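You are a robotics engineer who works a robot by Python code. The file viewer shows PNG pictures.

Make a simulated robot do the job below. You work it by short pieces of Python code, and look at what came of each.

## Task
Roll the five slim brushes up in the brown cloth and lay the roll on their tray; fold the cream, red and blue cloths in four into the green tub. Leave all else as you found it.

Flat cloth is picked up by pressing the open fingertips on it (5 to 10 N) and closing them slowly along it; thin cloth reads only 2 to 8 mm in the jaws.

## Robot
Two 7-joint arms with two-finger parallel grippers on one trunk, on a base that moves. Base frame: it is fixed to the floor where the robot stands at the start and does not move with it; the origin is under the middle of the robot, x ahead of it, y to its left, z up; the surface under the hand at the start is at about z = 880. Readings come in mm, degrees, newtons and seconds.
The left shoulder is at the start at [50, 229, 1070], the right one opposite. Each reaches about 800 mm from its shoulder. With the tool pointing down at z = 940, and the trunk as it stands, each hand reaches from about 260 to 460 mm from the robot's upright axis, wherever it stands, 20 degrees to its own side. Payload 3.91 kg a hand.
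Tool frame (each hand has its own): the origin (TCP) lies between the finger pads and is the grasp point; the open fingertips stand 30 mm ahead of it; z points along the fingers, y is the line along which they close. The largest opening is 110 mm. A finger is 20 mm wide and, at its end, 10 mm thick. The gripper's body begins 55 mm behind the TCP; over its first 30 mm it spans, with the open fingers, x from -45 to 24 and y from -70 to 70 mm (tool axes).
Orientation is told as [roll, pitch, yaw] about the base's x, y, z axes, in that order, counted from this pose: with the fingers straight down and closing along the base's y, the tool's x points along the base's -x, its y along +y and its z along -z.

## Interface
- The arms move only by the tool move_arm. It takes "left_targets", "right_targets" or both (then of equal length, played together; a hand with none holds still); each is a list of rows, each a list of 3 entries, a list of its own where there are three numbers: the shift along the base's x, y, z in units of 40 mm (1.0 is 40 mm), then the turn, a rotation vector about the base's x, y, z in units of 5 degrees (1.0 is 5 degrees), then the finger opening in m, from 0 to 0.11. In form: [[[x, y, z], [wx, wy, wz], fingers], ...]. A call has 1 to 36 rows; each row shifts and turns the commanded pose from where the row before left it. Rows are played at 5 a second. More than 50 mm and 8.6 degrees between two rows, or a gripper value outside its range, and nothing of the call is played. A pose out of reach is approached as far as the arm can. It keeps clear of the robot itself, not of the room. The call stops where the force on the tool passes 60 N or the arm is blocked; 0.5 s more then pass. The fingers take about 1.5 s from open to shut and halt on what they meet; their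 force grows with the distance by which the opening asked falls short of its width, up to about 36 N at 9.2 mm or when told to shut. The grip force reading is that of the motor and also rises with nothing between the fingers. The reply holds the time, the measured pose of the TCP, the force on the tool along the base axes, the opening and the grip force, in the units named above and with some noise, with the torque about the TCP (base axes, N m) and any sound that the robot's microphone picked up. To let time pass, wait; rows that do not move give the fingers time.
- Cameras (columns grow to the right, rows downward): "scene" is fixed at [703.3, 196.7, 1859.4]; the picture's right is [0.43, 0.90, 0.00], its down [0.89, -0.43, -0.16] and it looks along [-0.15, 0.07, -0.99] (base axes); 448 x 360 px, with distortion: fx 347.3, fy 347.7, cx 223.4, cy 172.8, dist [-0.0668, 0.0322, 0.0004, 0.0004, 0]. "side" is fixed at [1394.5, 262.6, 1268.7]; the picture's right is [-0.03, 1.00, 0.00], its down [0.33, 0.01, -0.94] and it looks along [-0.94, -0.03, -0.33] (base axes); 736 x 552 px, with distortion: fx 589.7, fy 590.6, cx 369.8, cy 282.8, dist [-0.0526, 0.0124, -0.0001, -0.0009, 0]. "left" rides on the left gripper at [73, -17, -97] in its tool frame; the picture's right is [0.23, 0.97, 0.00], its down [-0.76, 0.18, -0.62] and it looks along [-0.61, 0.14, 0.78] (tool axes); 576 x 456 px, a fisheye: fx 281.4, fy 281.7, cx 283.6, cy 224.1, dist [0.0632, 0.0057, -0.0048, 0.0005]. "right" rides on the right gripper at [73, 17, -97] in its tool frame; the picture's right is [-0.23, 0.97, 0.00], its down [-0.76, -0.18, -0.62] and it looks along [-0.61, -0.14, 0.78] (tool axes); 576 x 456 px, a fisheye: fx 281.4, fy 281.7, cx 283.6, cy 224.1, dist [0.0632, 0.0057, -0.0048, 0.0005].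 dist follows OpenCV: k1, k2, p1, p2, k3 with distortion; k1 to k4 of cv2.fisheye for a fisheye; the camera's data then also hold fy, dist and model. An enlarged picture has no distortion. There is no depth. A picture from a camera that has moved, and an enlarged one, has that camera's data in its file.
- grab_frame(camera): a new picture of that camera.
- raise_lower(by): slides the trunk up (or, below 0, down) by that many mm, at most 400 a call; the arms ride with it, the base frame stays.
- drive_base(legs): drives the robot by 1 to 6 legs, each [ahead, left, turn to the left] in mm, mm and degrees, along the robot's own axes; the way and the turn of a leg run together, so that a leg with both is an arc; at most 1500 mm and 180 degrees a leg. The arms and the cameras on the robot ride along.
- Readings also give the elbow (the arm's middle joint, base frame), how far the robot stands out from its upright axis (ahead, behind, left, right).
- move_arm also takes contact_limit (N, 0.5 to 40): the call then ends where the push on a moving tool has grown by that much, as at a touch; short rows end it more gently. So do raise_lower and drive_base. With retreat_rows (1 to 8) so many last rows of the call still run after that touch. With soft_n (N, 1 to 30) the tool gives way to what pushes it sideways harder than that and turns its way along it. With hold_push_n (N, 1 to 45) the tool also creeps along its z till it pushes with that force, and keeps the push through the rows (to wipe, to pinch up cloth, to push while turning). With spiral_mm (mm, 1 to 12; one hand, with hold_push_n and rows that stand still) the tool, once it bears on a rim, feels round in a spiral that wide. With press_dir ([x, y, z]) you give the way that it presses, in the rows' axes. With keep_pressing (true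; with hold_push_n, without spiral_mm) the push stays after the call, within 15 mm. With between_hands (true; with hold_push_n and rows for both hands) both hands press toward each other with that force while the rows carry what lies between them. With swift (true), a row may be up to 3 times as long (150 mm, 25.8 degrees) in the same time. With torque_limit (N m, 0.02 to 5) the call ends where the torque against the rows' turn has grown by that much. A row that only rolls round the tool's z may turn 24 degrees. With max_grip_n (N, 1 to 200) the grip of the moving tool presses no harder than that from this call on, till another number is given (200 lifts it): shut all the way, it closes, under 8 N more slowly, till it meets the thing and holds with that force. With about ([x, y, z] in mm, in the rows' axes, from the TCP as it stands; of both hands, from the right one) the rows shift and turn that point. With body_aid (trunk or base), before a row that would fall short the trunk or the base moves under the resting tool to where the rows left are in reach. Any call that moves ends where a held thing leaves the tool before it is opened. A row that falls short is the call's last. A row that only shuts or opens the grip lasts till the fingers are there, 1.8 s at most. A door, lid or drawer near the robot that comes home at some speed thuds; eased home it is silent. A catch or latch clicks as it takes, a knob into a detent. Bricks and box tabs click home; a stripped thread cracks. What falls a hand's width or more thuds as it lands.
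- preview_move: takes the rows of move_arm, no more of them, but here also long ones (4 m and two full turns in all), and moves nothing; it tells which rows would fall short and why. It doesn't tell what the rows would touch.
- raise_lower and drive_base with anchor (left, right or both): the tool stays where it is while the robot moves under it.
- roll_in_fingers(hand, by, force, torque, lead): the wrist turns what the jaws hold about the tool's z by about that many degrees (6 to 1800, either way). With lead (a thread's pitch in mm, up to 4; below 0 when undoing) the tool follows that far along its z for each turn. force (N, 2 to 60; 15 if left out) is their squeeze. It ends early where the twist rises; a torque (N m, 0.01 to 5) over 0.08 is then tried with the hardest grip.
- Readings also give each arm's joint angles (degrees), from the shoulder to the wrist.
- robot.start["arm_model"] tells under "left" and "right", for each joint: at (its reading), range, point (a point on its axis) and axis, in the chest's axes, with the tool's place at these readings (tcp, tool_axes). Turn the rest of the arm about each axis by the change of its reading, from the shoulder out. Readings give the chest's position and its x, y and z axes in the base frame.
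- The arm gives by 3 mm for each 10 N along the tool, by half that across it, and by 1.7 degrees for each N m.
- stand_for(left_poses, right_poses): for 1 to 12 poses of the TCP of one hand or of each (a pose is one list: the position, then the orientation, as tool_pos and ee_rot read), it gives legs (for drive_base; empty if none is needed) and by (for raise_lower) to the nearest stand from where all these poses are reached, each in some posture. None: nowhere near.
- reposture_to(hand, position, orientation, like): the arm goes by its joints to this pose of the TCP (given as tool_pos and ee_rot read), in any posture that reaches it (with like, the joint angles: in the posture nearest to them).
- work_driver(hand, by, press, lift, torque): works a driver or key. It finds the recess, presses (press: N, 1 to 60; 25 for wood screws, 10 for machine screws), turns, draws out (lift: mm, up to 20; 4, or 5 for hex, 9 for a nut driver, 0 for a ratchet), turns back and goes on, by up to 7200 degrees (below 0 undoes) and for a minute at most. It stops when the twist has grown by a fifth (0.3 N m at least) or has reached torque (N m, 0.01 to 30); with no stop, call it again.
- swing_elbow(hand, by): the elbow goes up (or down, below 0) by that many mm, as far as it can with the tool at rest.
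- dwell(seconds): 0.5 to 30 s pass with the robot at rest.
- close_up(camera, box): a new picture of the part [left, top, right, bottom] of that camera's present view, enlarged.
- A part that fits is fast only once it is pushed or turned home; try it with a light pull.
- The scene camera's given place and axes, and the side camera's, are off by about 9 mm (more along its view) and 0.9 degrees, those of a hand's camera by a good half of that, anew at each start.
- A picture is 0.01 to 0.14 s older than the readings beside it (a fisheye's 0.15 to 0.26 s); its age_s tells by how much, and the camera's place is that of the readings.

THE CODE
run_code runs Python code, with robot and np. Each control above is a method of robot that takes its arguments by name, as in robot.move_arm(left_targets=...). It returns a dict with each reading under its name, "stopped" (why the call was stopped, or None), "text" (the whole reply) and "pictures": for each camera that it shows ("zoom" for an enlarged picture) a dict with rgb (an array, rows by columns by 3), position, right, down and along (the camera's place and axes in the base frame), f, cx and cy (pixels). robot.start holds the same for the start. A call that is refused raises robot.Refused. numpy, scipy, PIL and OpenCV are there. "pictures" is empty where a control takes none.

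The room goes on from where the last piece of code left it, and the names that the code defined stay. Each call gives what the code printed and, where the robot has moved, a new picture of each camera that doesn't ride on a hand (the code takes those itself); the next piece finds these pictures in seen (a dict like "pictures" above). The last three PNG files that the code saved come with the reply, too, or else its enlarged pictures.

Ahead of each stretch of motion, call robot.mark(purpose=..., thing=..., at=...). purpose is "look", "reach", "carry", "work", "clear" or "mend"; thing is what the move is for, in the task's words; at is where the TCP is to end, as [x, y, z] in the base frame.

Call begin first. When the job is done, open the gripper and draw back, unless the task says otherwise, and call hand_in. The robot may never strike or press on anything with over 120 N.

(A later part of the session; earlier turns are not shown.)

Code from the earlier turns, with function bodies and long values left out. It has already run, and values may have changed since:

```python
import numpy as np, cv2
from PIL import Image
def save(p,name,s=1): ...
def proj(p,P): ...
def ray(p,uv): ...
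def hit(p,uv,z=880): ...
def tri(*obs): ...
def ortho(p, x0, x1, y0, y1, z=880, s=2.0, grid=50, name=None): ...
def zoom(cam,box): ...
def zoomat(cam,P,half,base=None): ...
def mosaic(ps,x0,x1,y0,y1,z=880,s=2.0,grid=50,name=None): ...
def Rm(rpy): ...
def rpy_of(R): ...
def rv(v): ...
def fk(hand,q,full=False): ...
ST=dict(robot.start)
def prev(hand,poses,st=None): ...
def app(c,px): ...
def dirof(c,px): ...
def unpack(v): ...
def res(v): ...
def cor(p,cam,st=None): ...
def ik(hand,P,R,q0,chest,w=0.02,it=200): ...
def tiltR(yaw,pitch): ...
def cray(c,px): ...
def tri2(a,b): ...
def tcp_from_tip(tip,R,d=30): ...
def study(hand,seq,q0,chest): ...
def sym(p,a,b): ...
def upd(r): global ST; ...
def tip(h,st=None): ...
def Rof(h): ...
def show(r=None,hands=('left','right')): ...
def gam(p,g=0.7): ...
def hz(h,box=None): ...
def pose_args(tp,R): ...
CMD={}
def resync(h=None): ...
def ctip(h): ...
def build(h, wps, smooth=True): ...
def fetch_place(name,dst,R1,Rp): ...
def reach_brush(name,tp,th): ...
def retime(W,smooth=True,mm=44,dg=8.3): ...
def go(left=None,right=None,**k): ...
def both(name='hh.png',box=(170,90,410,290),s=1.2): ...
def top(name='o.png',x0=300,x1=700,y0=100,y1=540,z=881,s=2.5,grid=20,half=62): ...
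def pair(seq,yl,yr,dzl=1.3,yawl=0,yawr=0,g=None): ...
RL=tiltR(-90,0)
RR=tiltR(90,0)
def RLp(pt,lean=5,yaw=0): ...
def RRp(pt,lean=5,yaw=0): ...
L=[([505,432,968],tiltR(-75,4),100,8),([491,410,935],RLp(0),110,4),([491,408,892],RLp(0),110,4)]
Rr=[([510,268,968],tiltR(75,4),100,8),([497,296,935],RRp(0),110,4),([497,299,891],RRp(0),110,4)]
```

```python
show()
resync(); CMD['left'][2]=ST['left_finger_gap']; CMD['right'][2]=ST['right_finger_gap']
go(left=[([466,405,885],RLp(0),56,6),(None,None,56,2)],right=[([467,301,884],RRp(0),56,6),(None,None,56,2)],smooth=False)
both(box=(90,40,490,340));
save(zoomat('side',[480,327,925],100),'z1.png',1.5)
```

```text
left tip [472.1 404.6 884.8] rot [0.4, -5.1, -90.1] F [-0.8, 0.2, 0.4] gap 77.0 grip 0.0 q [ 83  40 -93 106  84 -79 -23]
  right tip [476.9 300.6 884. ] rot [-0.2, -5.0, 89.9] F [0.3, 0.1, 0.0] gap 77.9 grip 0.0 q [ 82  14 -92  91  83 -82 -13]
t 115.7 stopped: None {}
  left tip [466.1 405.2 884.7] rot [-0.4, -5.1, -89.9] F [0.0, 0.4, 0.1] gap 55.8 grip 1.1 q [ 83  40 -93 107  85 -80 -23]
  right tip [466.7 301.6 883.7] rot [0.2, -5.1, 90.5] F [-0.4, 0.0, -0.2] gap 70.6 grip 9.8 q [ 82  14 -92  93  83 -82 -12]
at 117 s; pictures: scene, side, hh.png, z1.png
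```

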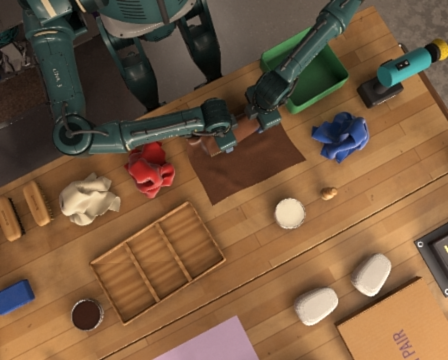

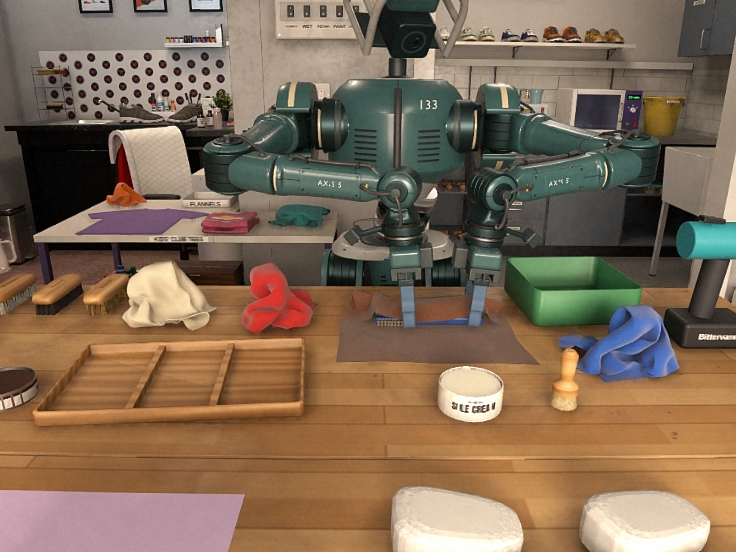

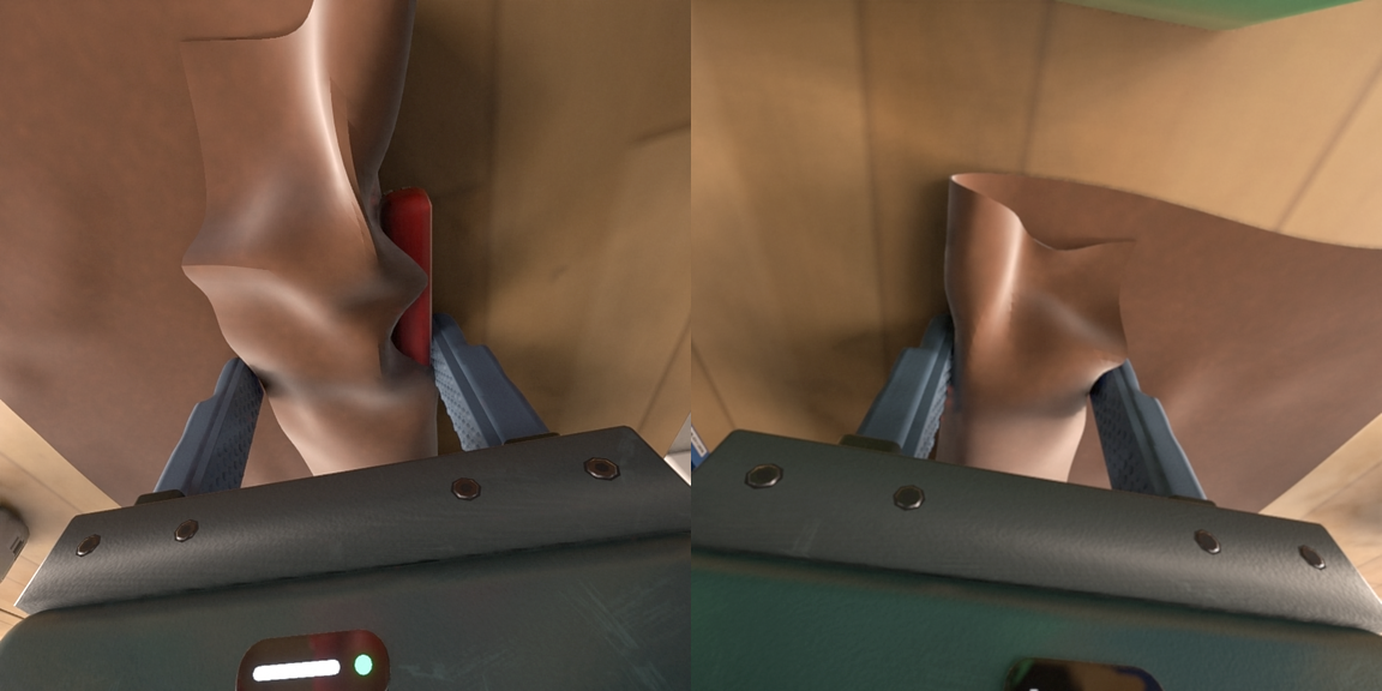

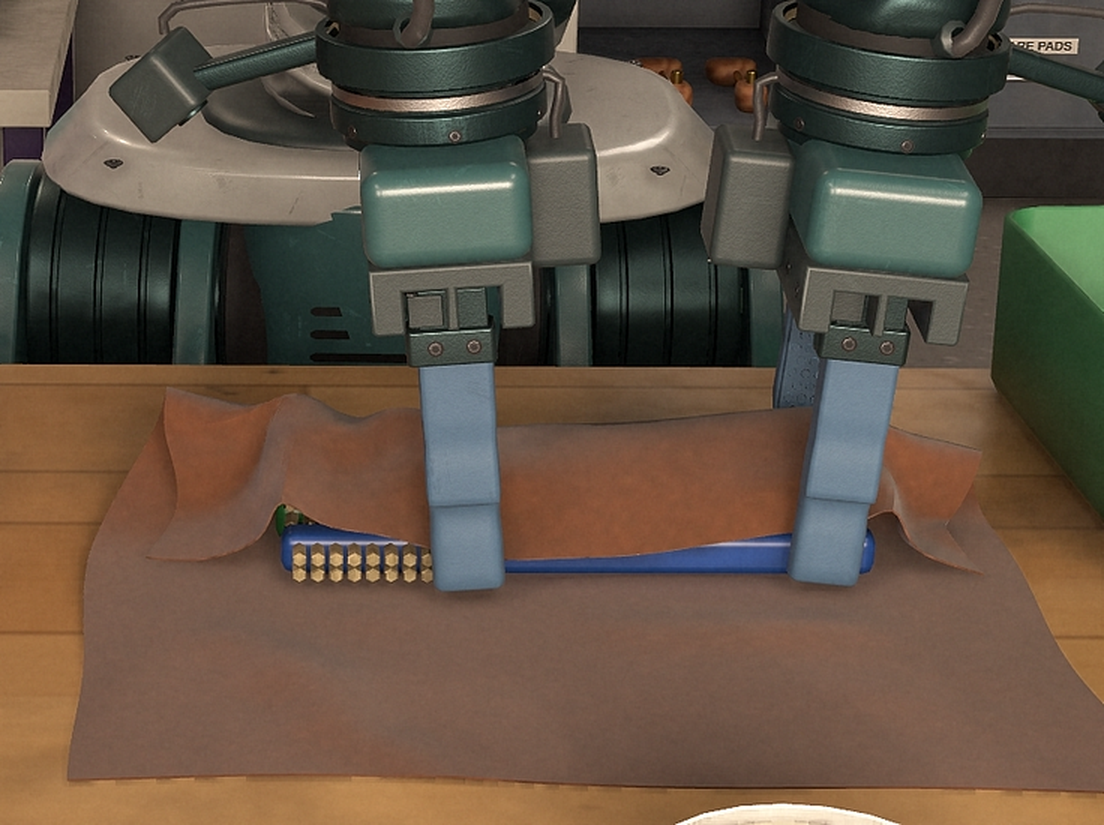

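```python
a=hz('right',(240,90,400,260)); b=hz('right',(170,0,430,200))
Image.fromarray(np.hstack([gam(a,0.65),gam(b,0.65)])).resize((1536,768),Image.LANCZOS).save('r.png')
b=hz('left',(170,110,370,290))
Image.fromarray(gam(b,0.65)).resize((900,900),Image.LANCZOS).save('l.png')
im=top(name=None,x0=380,x1=660,y0=150,y1=510,z=890,s=3.5,half=42); Image.fromarray((255*(im/255.)**0.7).astype(np.uint8)).save('o.png')
```

```text
at 122 s; pictures: r.png, l.png, o.png
```

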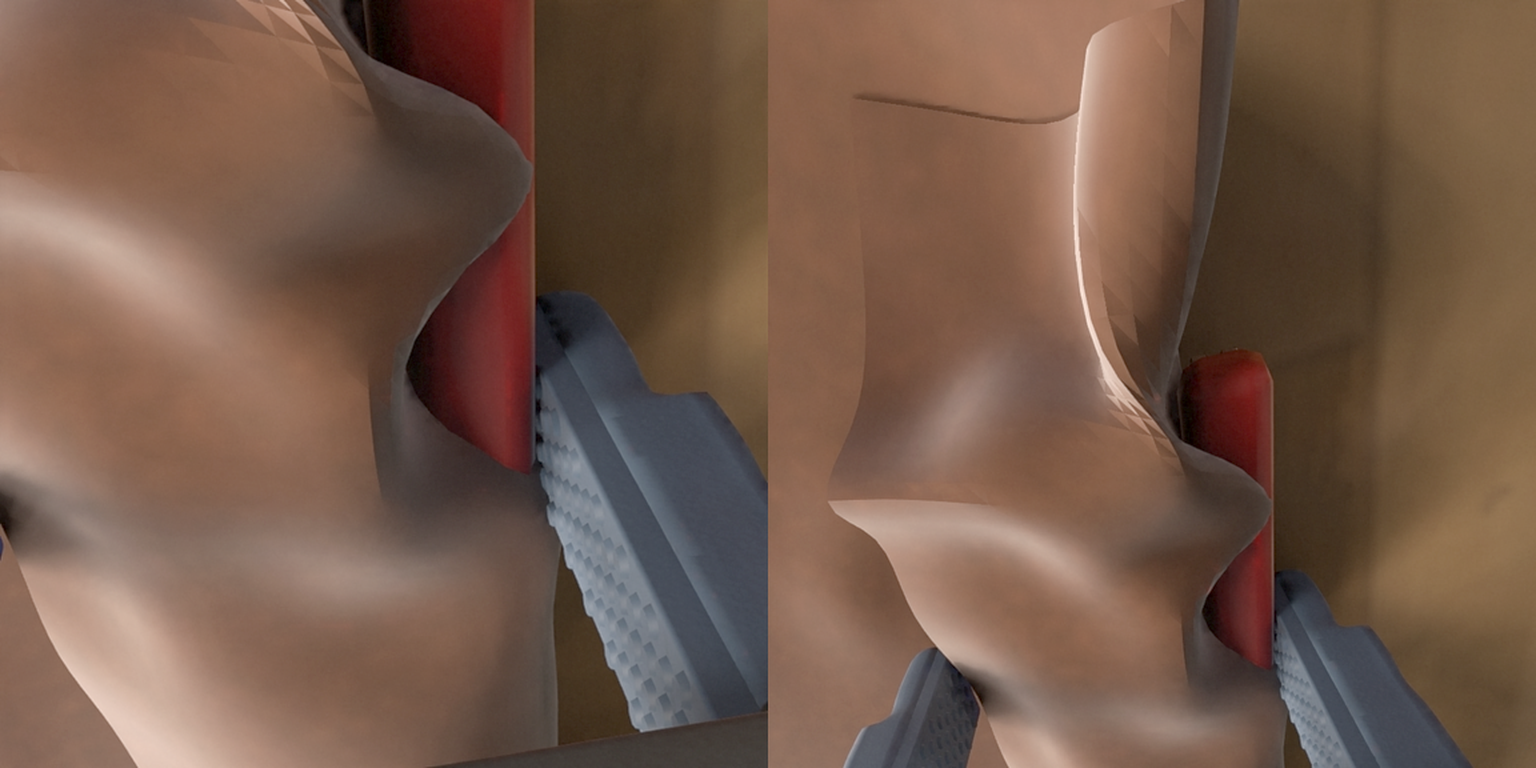

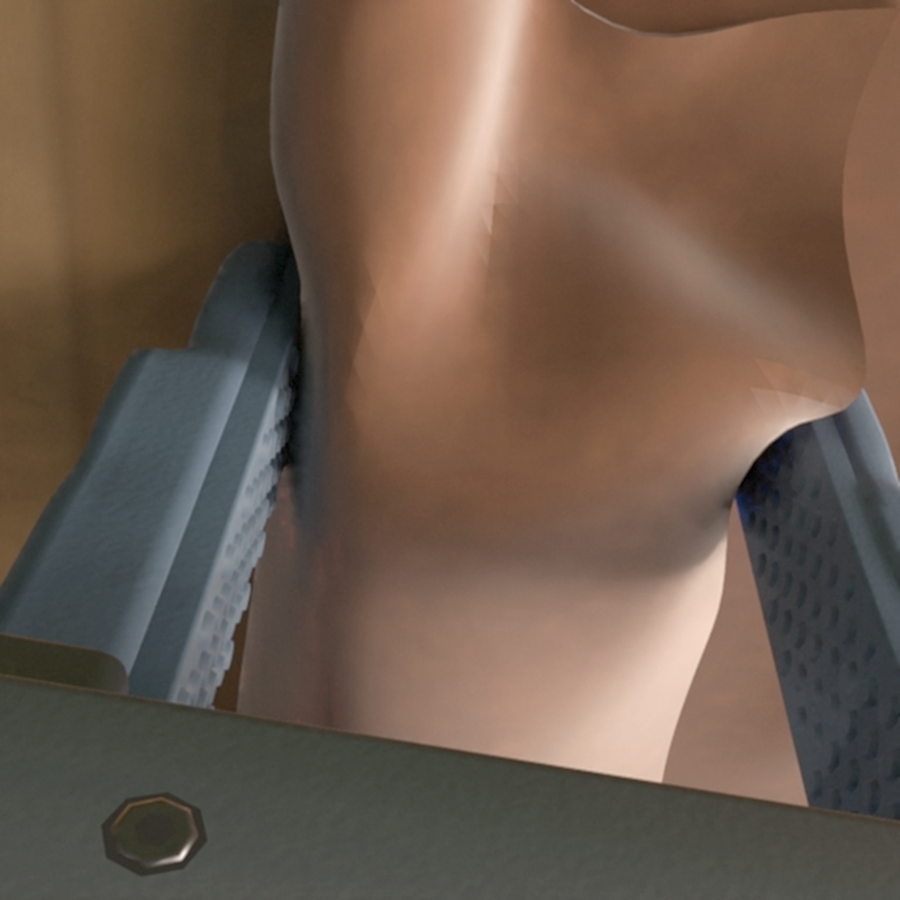

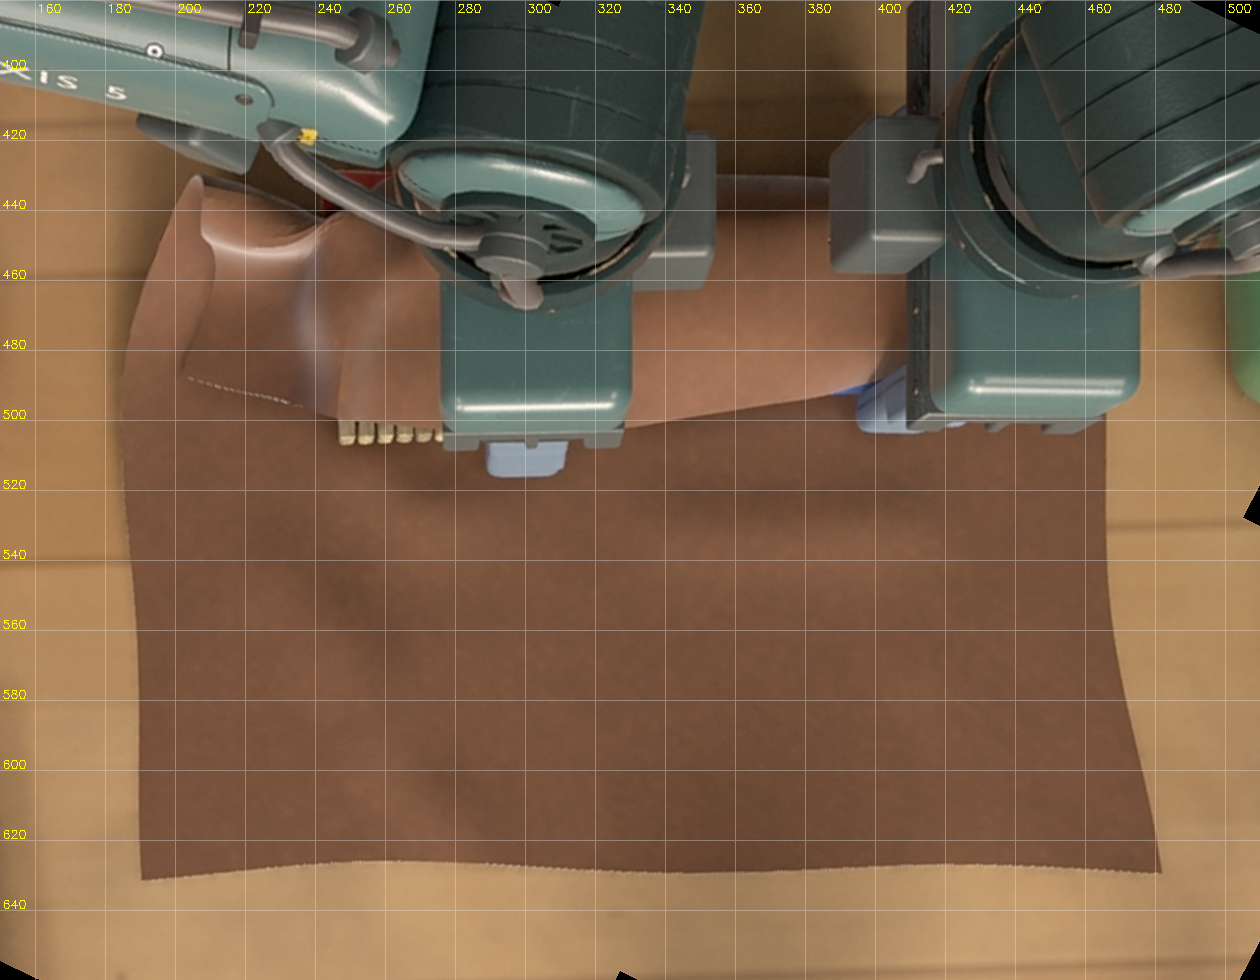

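```python
robot.mark(purpose='mend',thing='brown cloth over the red brush',at=[457,301,914])
resync('right'); CMD['right'][2]=71
go(right=[([458,301.5,884],RRp(0),90,4),(None,None,90,2)],smooth=False,max_grip_n=200)
a=hz('right',(170,40,450,300)); b=hz('left',(150,60,410,320))
Image.fromarray(np.hstack([gam(a,0.65),gam(b,0.65)])).resize((1536,768),Image.LANCZOS).save('r.png')
```

```text
t 123.0 stopped: None {}
  right tip [457.9 301.9 884. ] rot [0.1, -5.1, 89.8] F [0.5, 0.0, -0.3] gap 90.3 grip 0.1 q [ 82  15 -92  95  82 -82  -9]
at 123 s; pictures: scene, side, r.png
```

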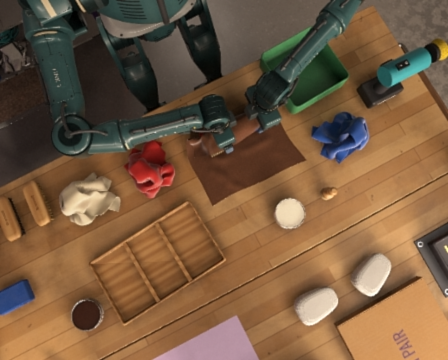

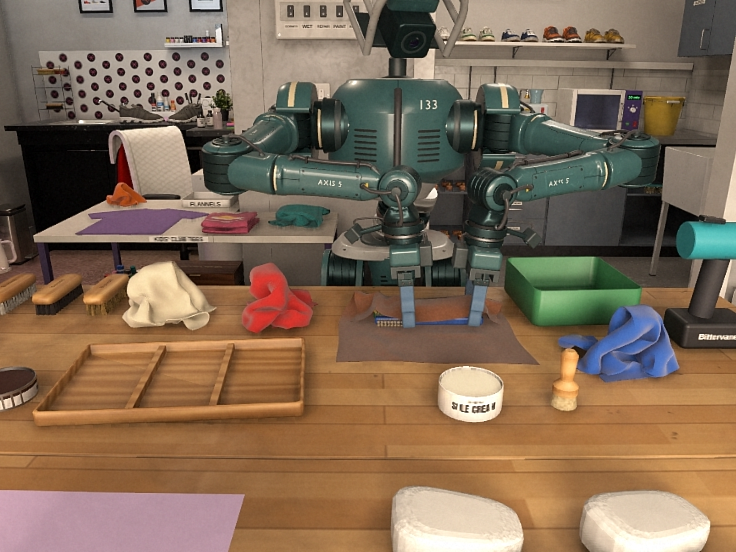

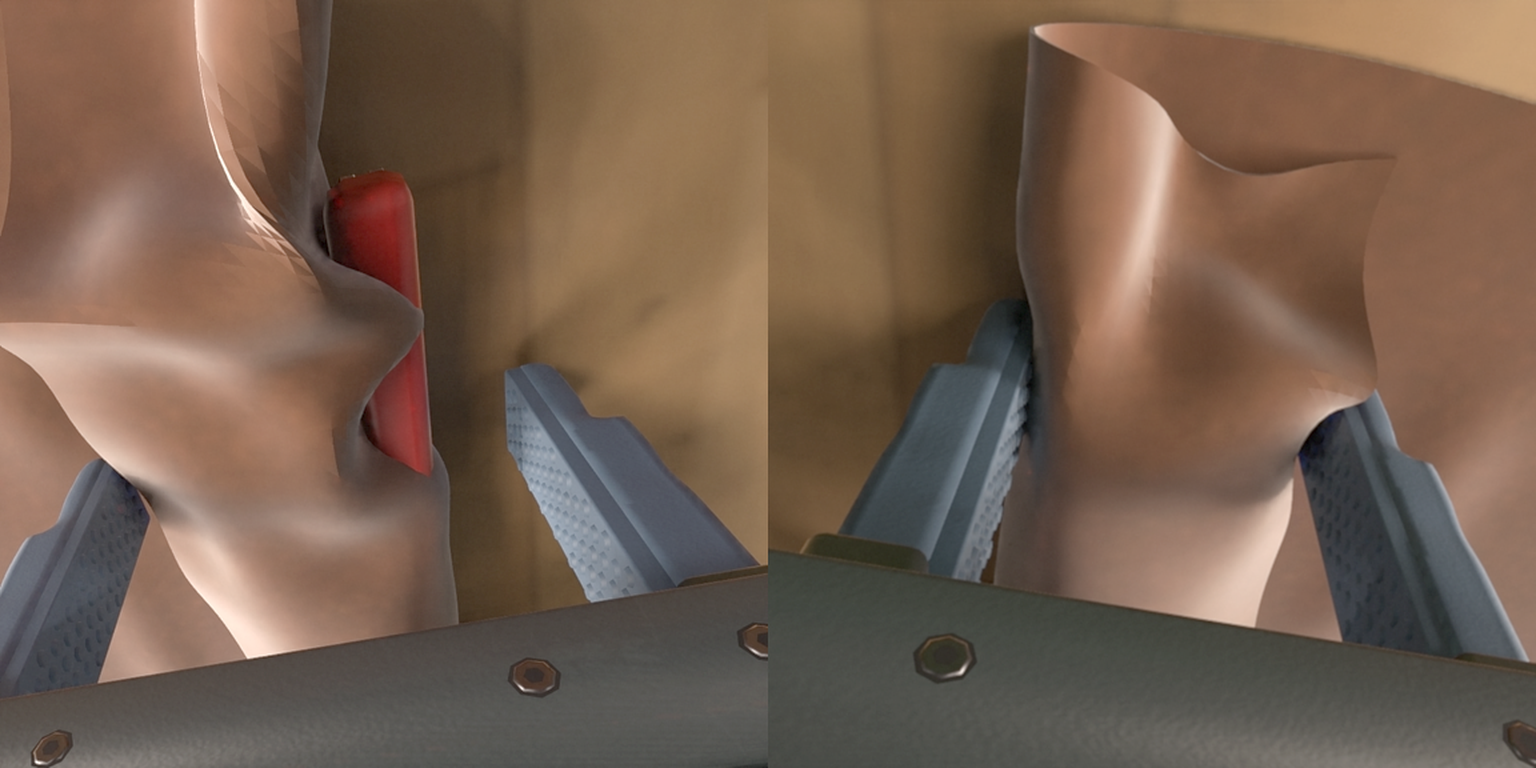

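```python
resync('right'); CMD['right'][2]=90
robot.mark(purpose='mend',thing='brown cloth, right end of the loop',at=[455,214,965])
go(right=[([461,300,925],RRp(0),96,3),([456,262,945],RRp(0,2),90,3),([455,214,940],RRp(0,0),80,3)])
a=hz('right',(200,120,420,320))
Image.fromarray(gam(a,0.65)).resize((1100,1100),Image.LANCZOS).save('r.png')
im=top(name=None,x0=390,x1=560,y0=170,y1=380,z=892,s=6,half=36); Image.fromarray((255*(im/255.)**0.7).astype(np.uint8)).save('o.png')
save(zoomat('side',[460,280,900],62),'z1.png',1.5)
```

```text
t 125.2 stopped: None {}
  right tip [454.9 214.2 940.3] rot [0.0, -0.1, 89.7] F [0.1, 0.0, -0.5] gap 79.7 grip 0.1 q [ 88  28 -89 105  88 -90 -12]
at 127 s; pictures: scene, side, r.png, o.png, z1.png
```

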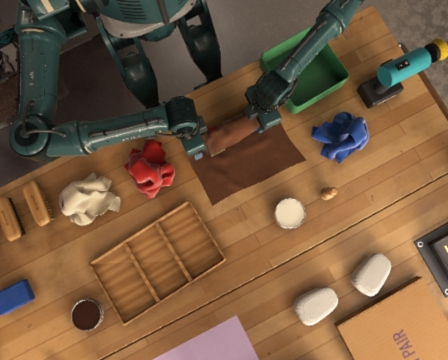

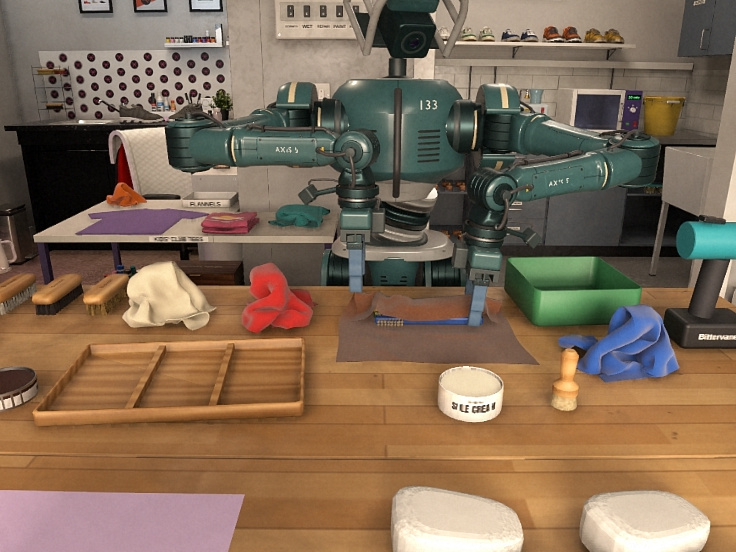

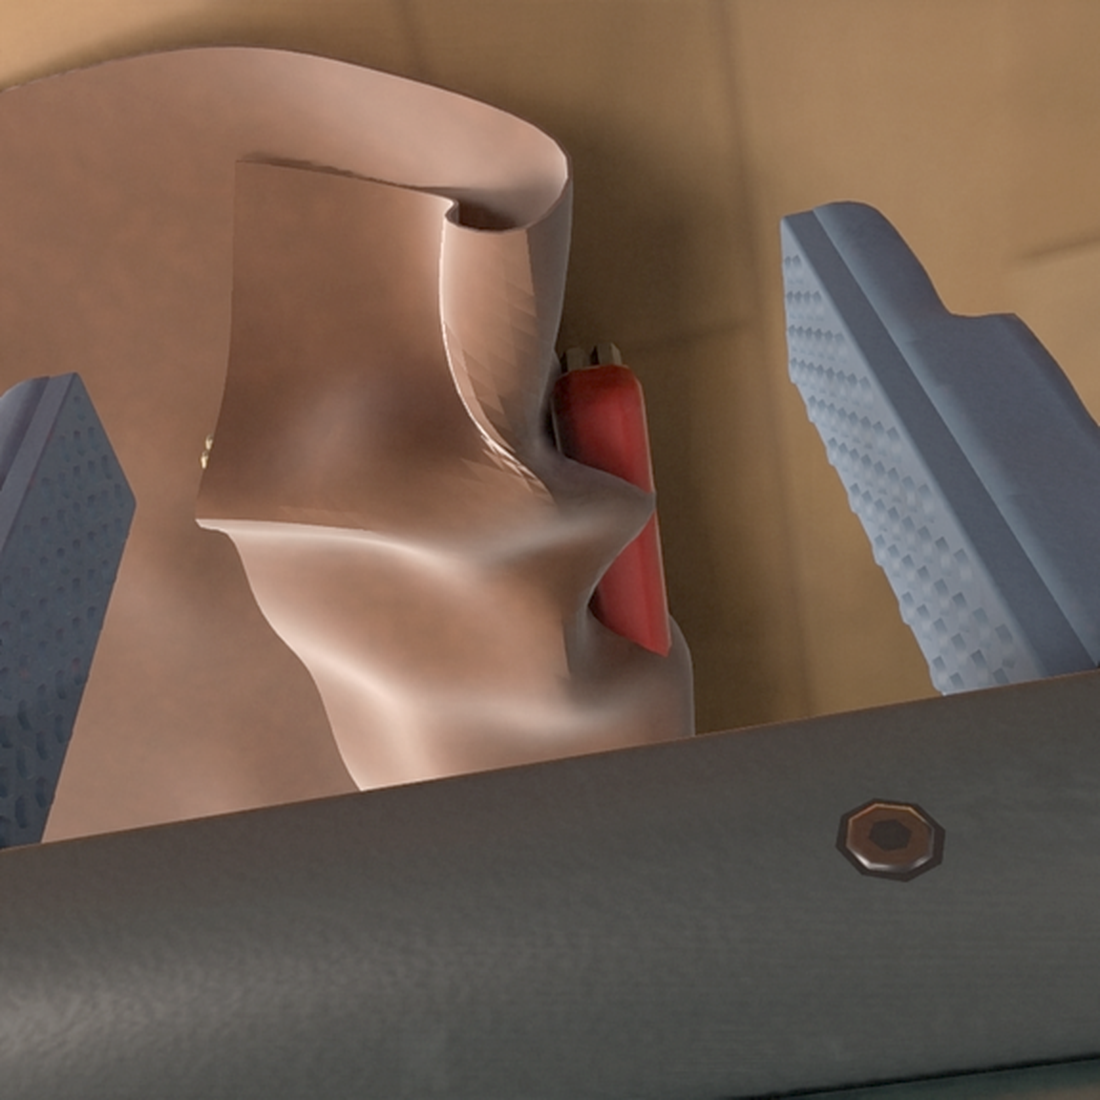

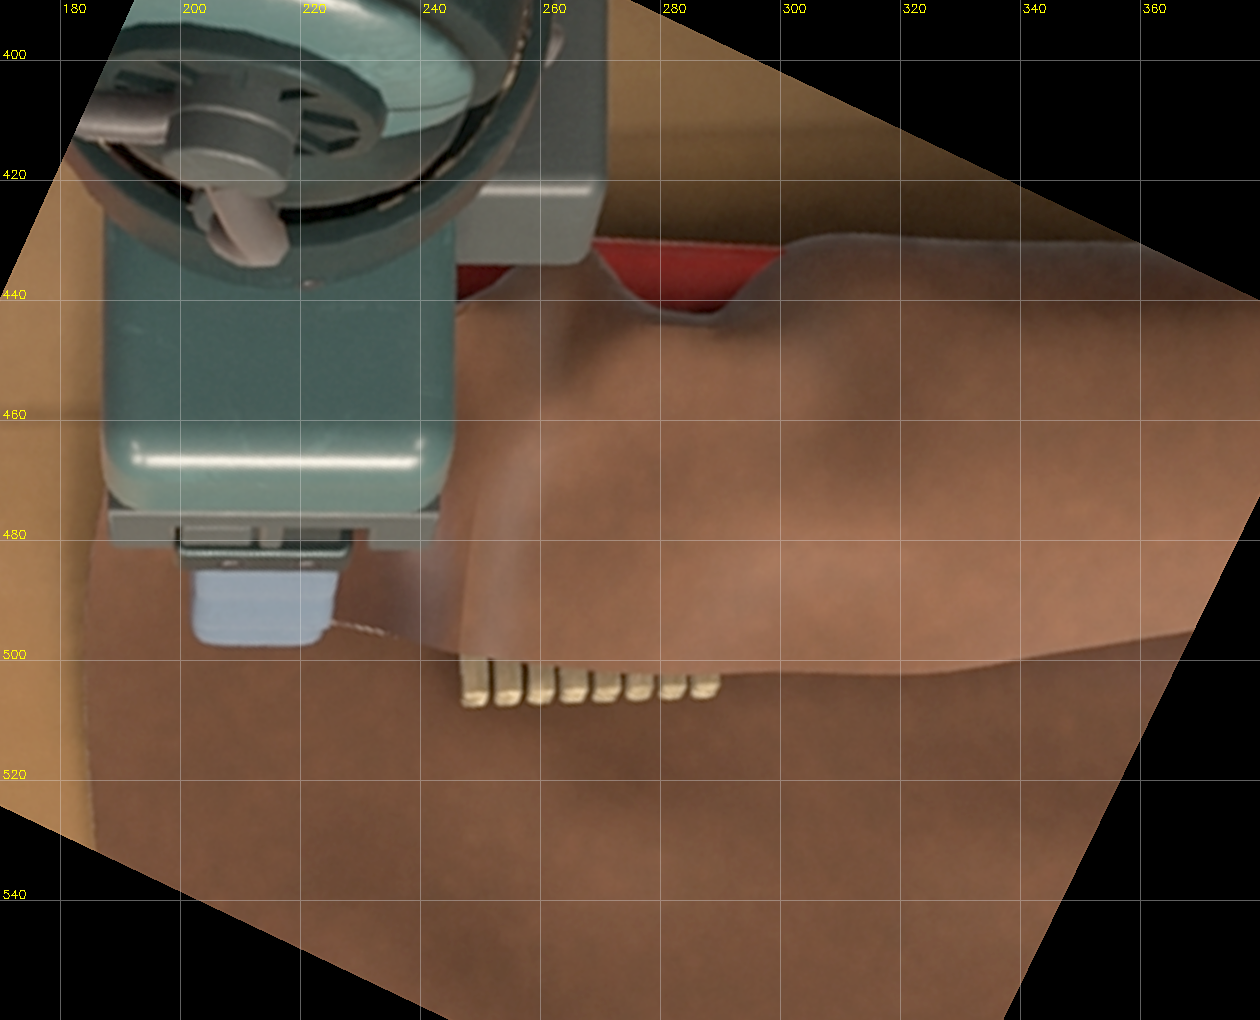

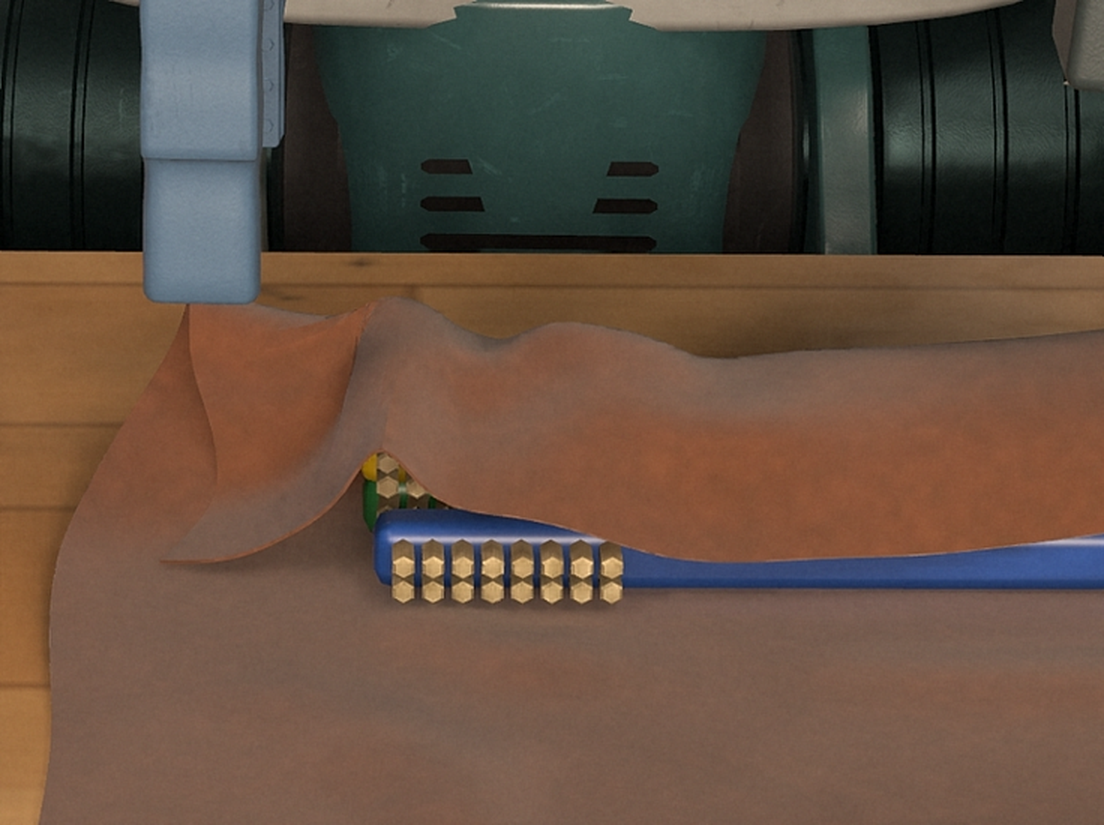

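```python
zs1=cor(zoomat('side',[460,280,900],62),'side')
print(tri((a,(545*576/1100,215*576/1100)),(zs1,(188/1.5,305/1.5))))
print('corner',tri((a,(237*576/1100,160*576/1100)),(zs1,(160/1.5,561/1.5))))
resync('right'); CMD['right'][2]=80
go(right=[([445,213,925],RRp(0,0),56,2),([443,213,897],RRp(0,0),50,3),([441,213,897],RRp(0,0),0,6),(None,None,0,1)],smooth=False)
a=hz('right',(200,120,420,320))
Image.fromarray(gam(a,0.65)).resize((900,900),Image.LANCZOS).save('r.png')
save(zoomat('side',[460,280,900],62),'z1.png',1.2)
```

```text
(array([439.8, 207.7, 917.1]), [2.3, 2.3])
corner (array([482.4, 204.5, 880.7]), [1.9, 1.9])
t 130.0 stopped: stopped in row 2 (left hand): the held thing left the tool; the commanded pose is now the measured one {}
  right tip [449.4 213.2 930.6] rot [0.0, -0.1, 90.2] F [0.2, -0.1, -0.3] gap 55.8 grip 0.0 q [ 87  28 -90 107  87 -90 -12]
at 131 s; pictures: scene, side, r.png, z1.png
```

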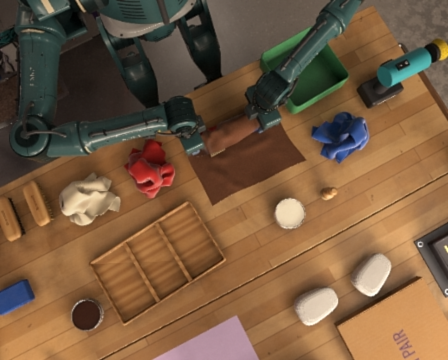

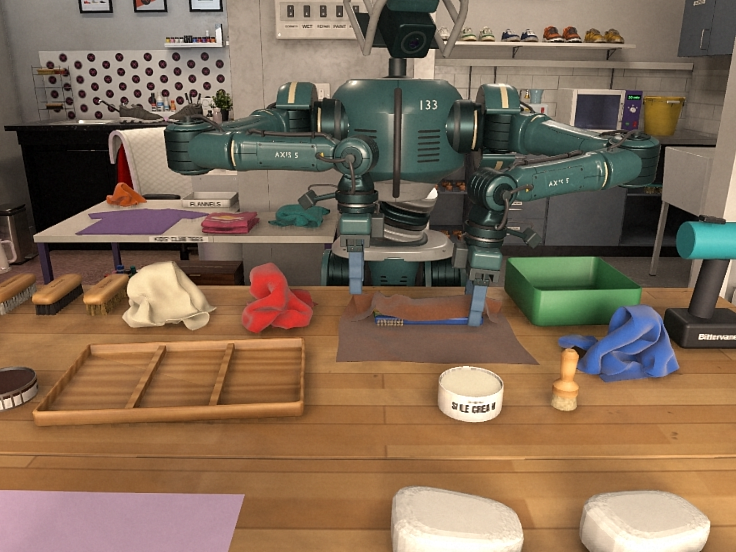

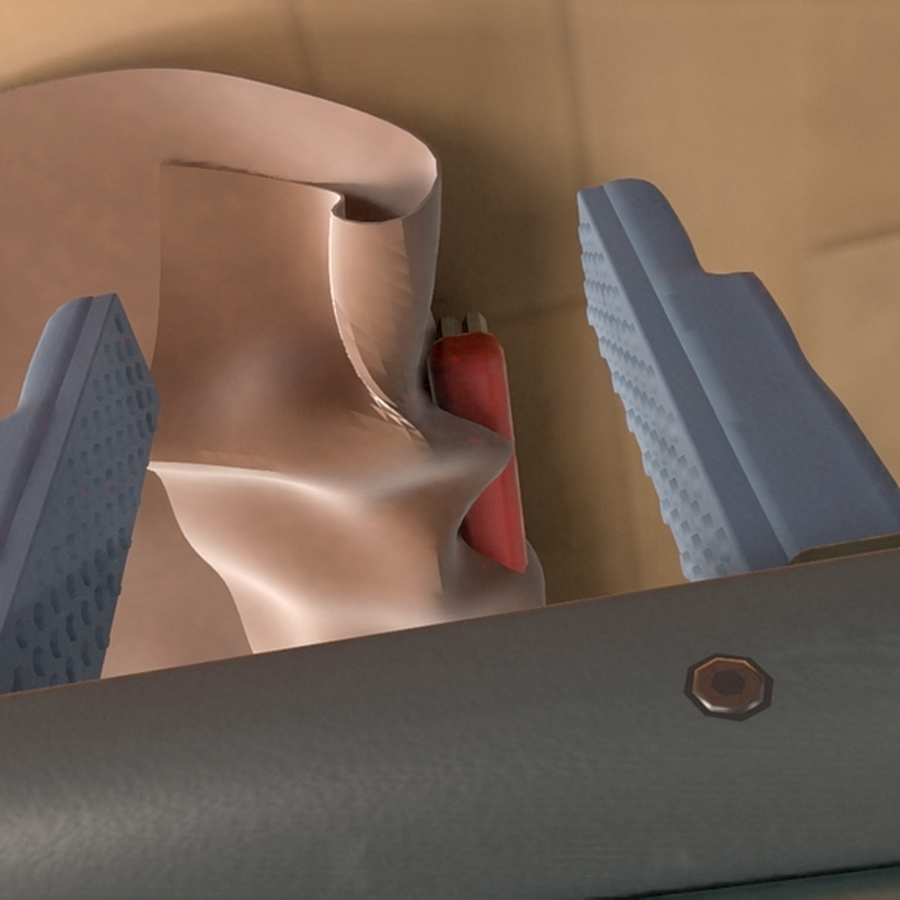

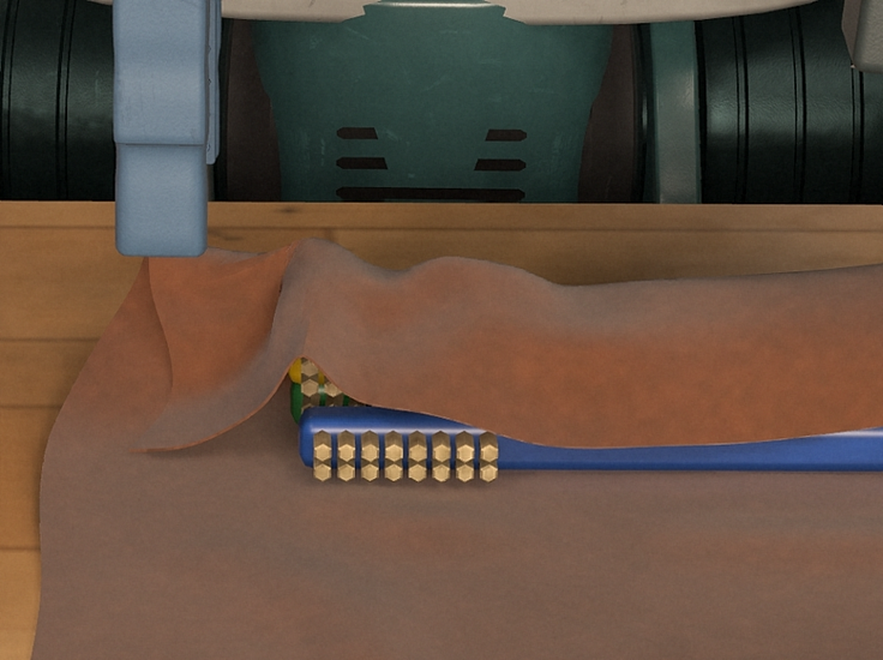

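```python
resync(); CMD['right'][2]=56
go(right=[([443,213,898],RRp(0,0),50,3),([440,213,898],RRp(0,0),0,6),(None,None,0,1)],smooth=False)
show()
a=hz('right',(200,120,420,320))
Image.fromarray(gam(a,0.65)).resize((900,900),Image.LANCZOS).save('r.png')
save(zoomat('side',[460,280,900],62),'z1.png',1.2)
```

```text
t 143.6 stopped: None {}
  right tip [440.3 213.8 898. ] rot [-0.1, -0.2, 90.2] F [0.1, 0.0, 0.0] gap 2.4 grip 17.1 q [ 84  28 -92 108  83 -87 -10]
  left tip [465.9 405.3 884.7] rot [-0.4, -5.1, -89.9] F [-1.0, 0.4, 0.1] gap 56.3 grip 2.3 q [ 83  40 -93 107  85 -80 -23]
  right tip [440.3 213.8 898. ] rot [-0.1, -0.2, 90.2] F [0.1, 0.0, 0.0] gap 2.4 grip 17.1 q [ 84  28 -92 108  83 -87 -10]
at 144 s; pictures: scene, side, r.png, z1.png
```

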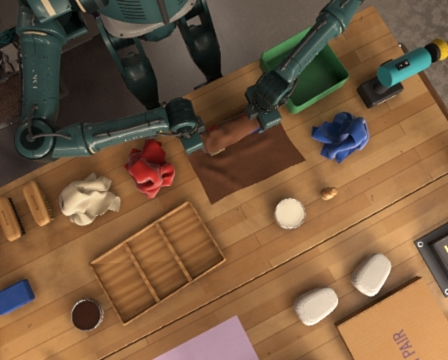

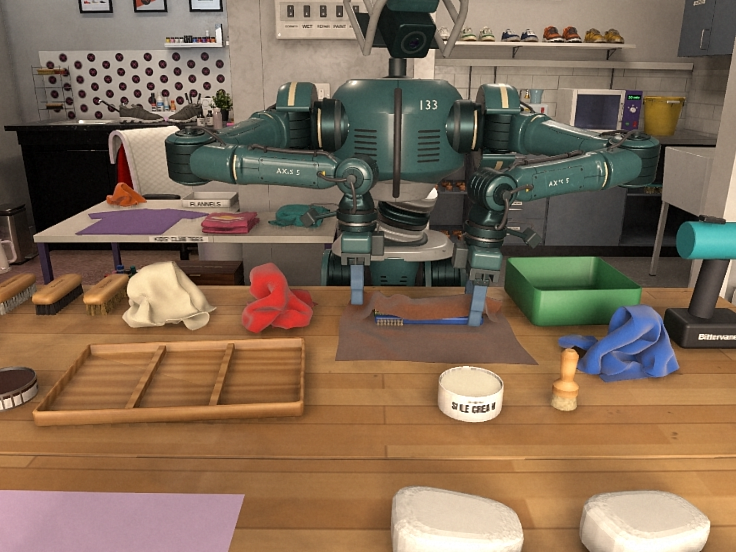

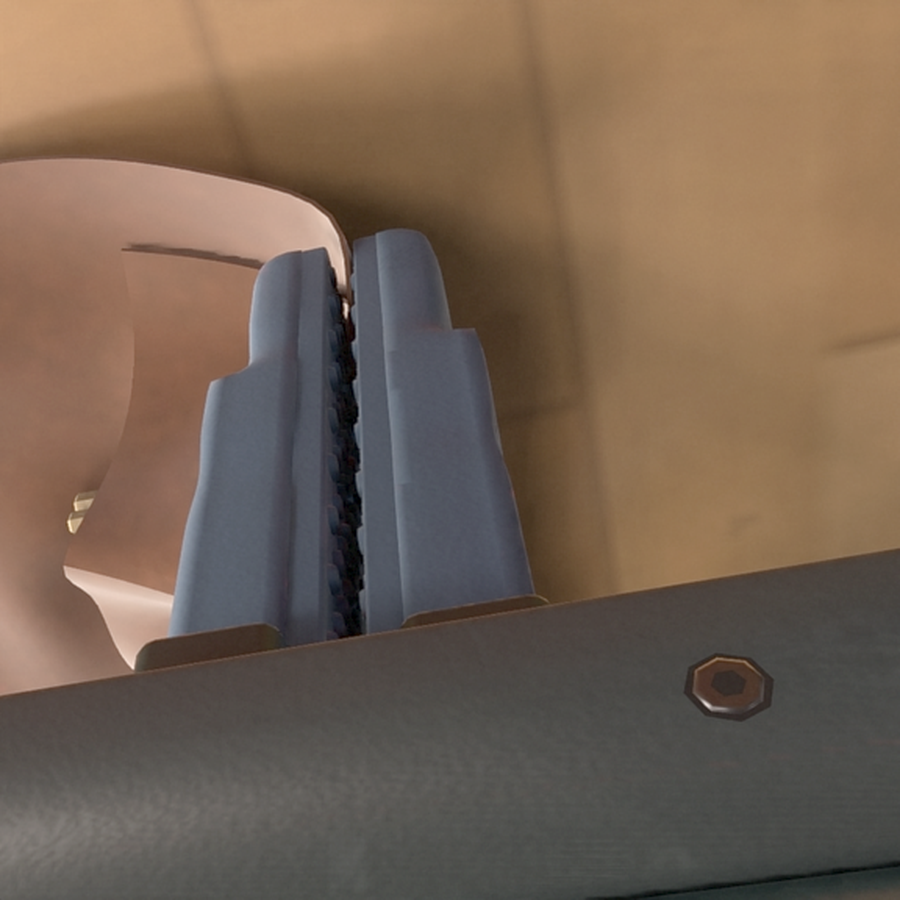

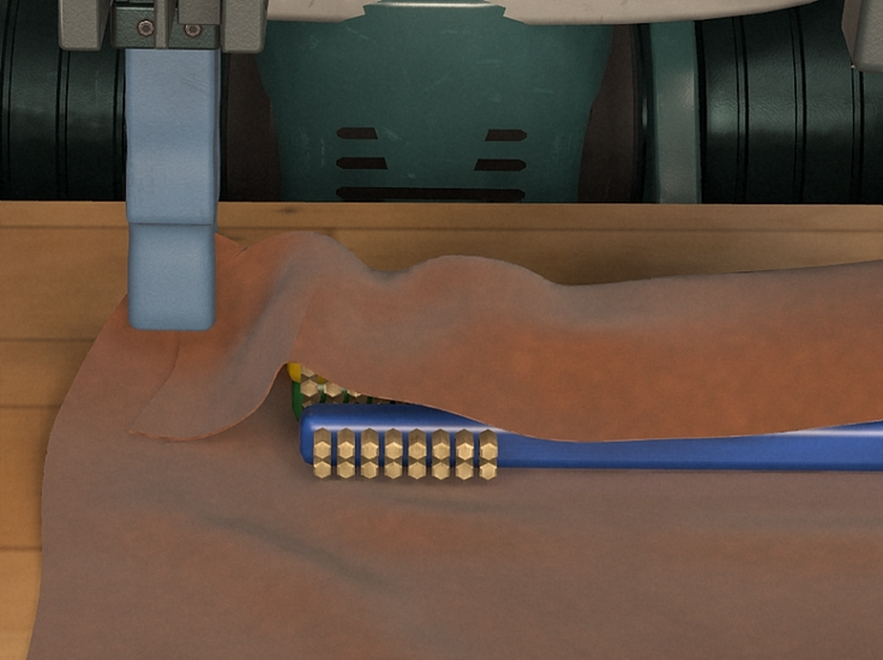

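```python
resync('right'); CMD['right'][2]=0
go(right=[([424,203,918],RRp(-8,16),0,8)],contact_limit=6,check=False)
def look_head():
    im=top(name=None,x0=380,x1=540,y0=170,y1=380,z=895,s=6,half=36); Image.fromarray((255*(im/255.)**0.7).astype(np.uint8)).save('o.png')
    a=hz('right',(200,120,420,320)); Image.fromarray(gam(a,0.65)).resize((800,800),Image.LANCZOS).save('r.png')
    save(zoomat('side',[460,280,900],62),'z1.png',1.2)
look_head()
```

```text
t 146.6 stopped: None {}
  right tip [423.6 203.5 917.3] rot [-8.0, -15.7, 92.2] F [1.0, 3.8, -1.1] gap 2.4 grip 17.6 q [ 80  44 -87 124  77 -74 -10]
at 147 s; pictures: scene, side, o.png, r.png, z1.png
```

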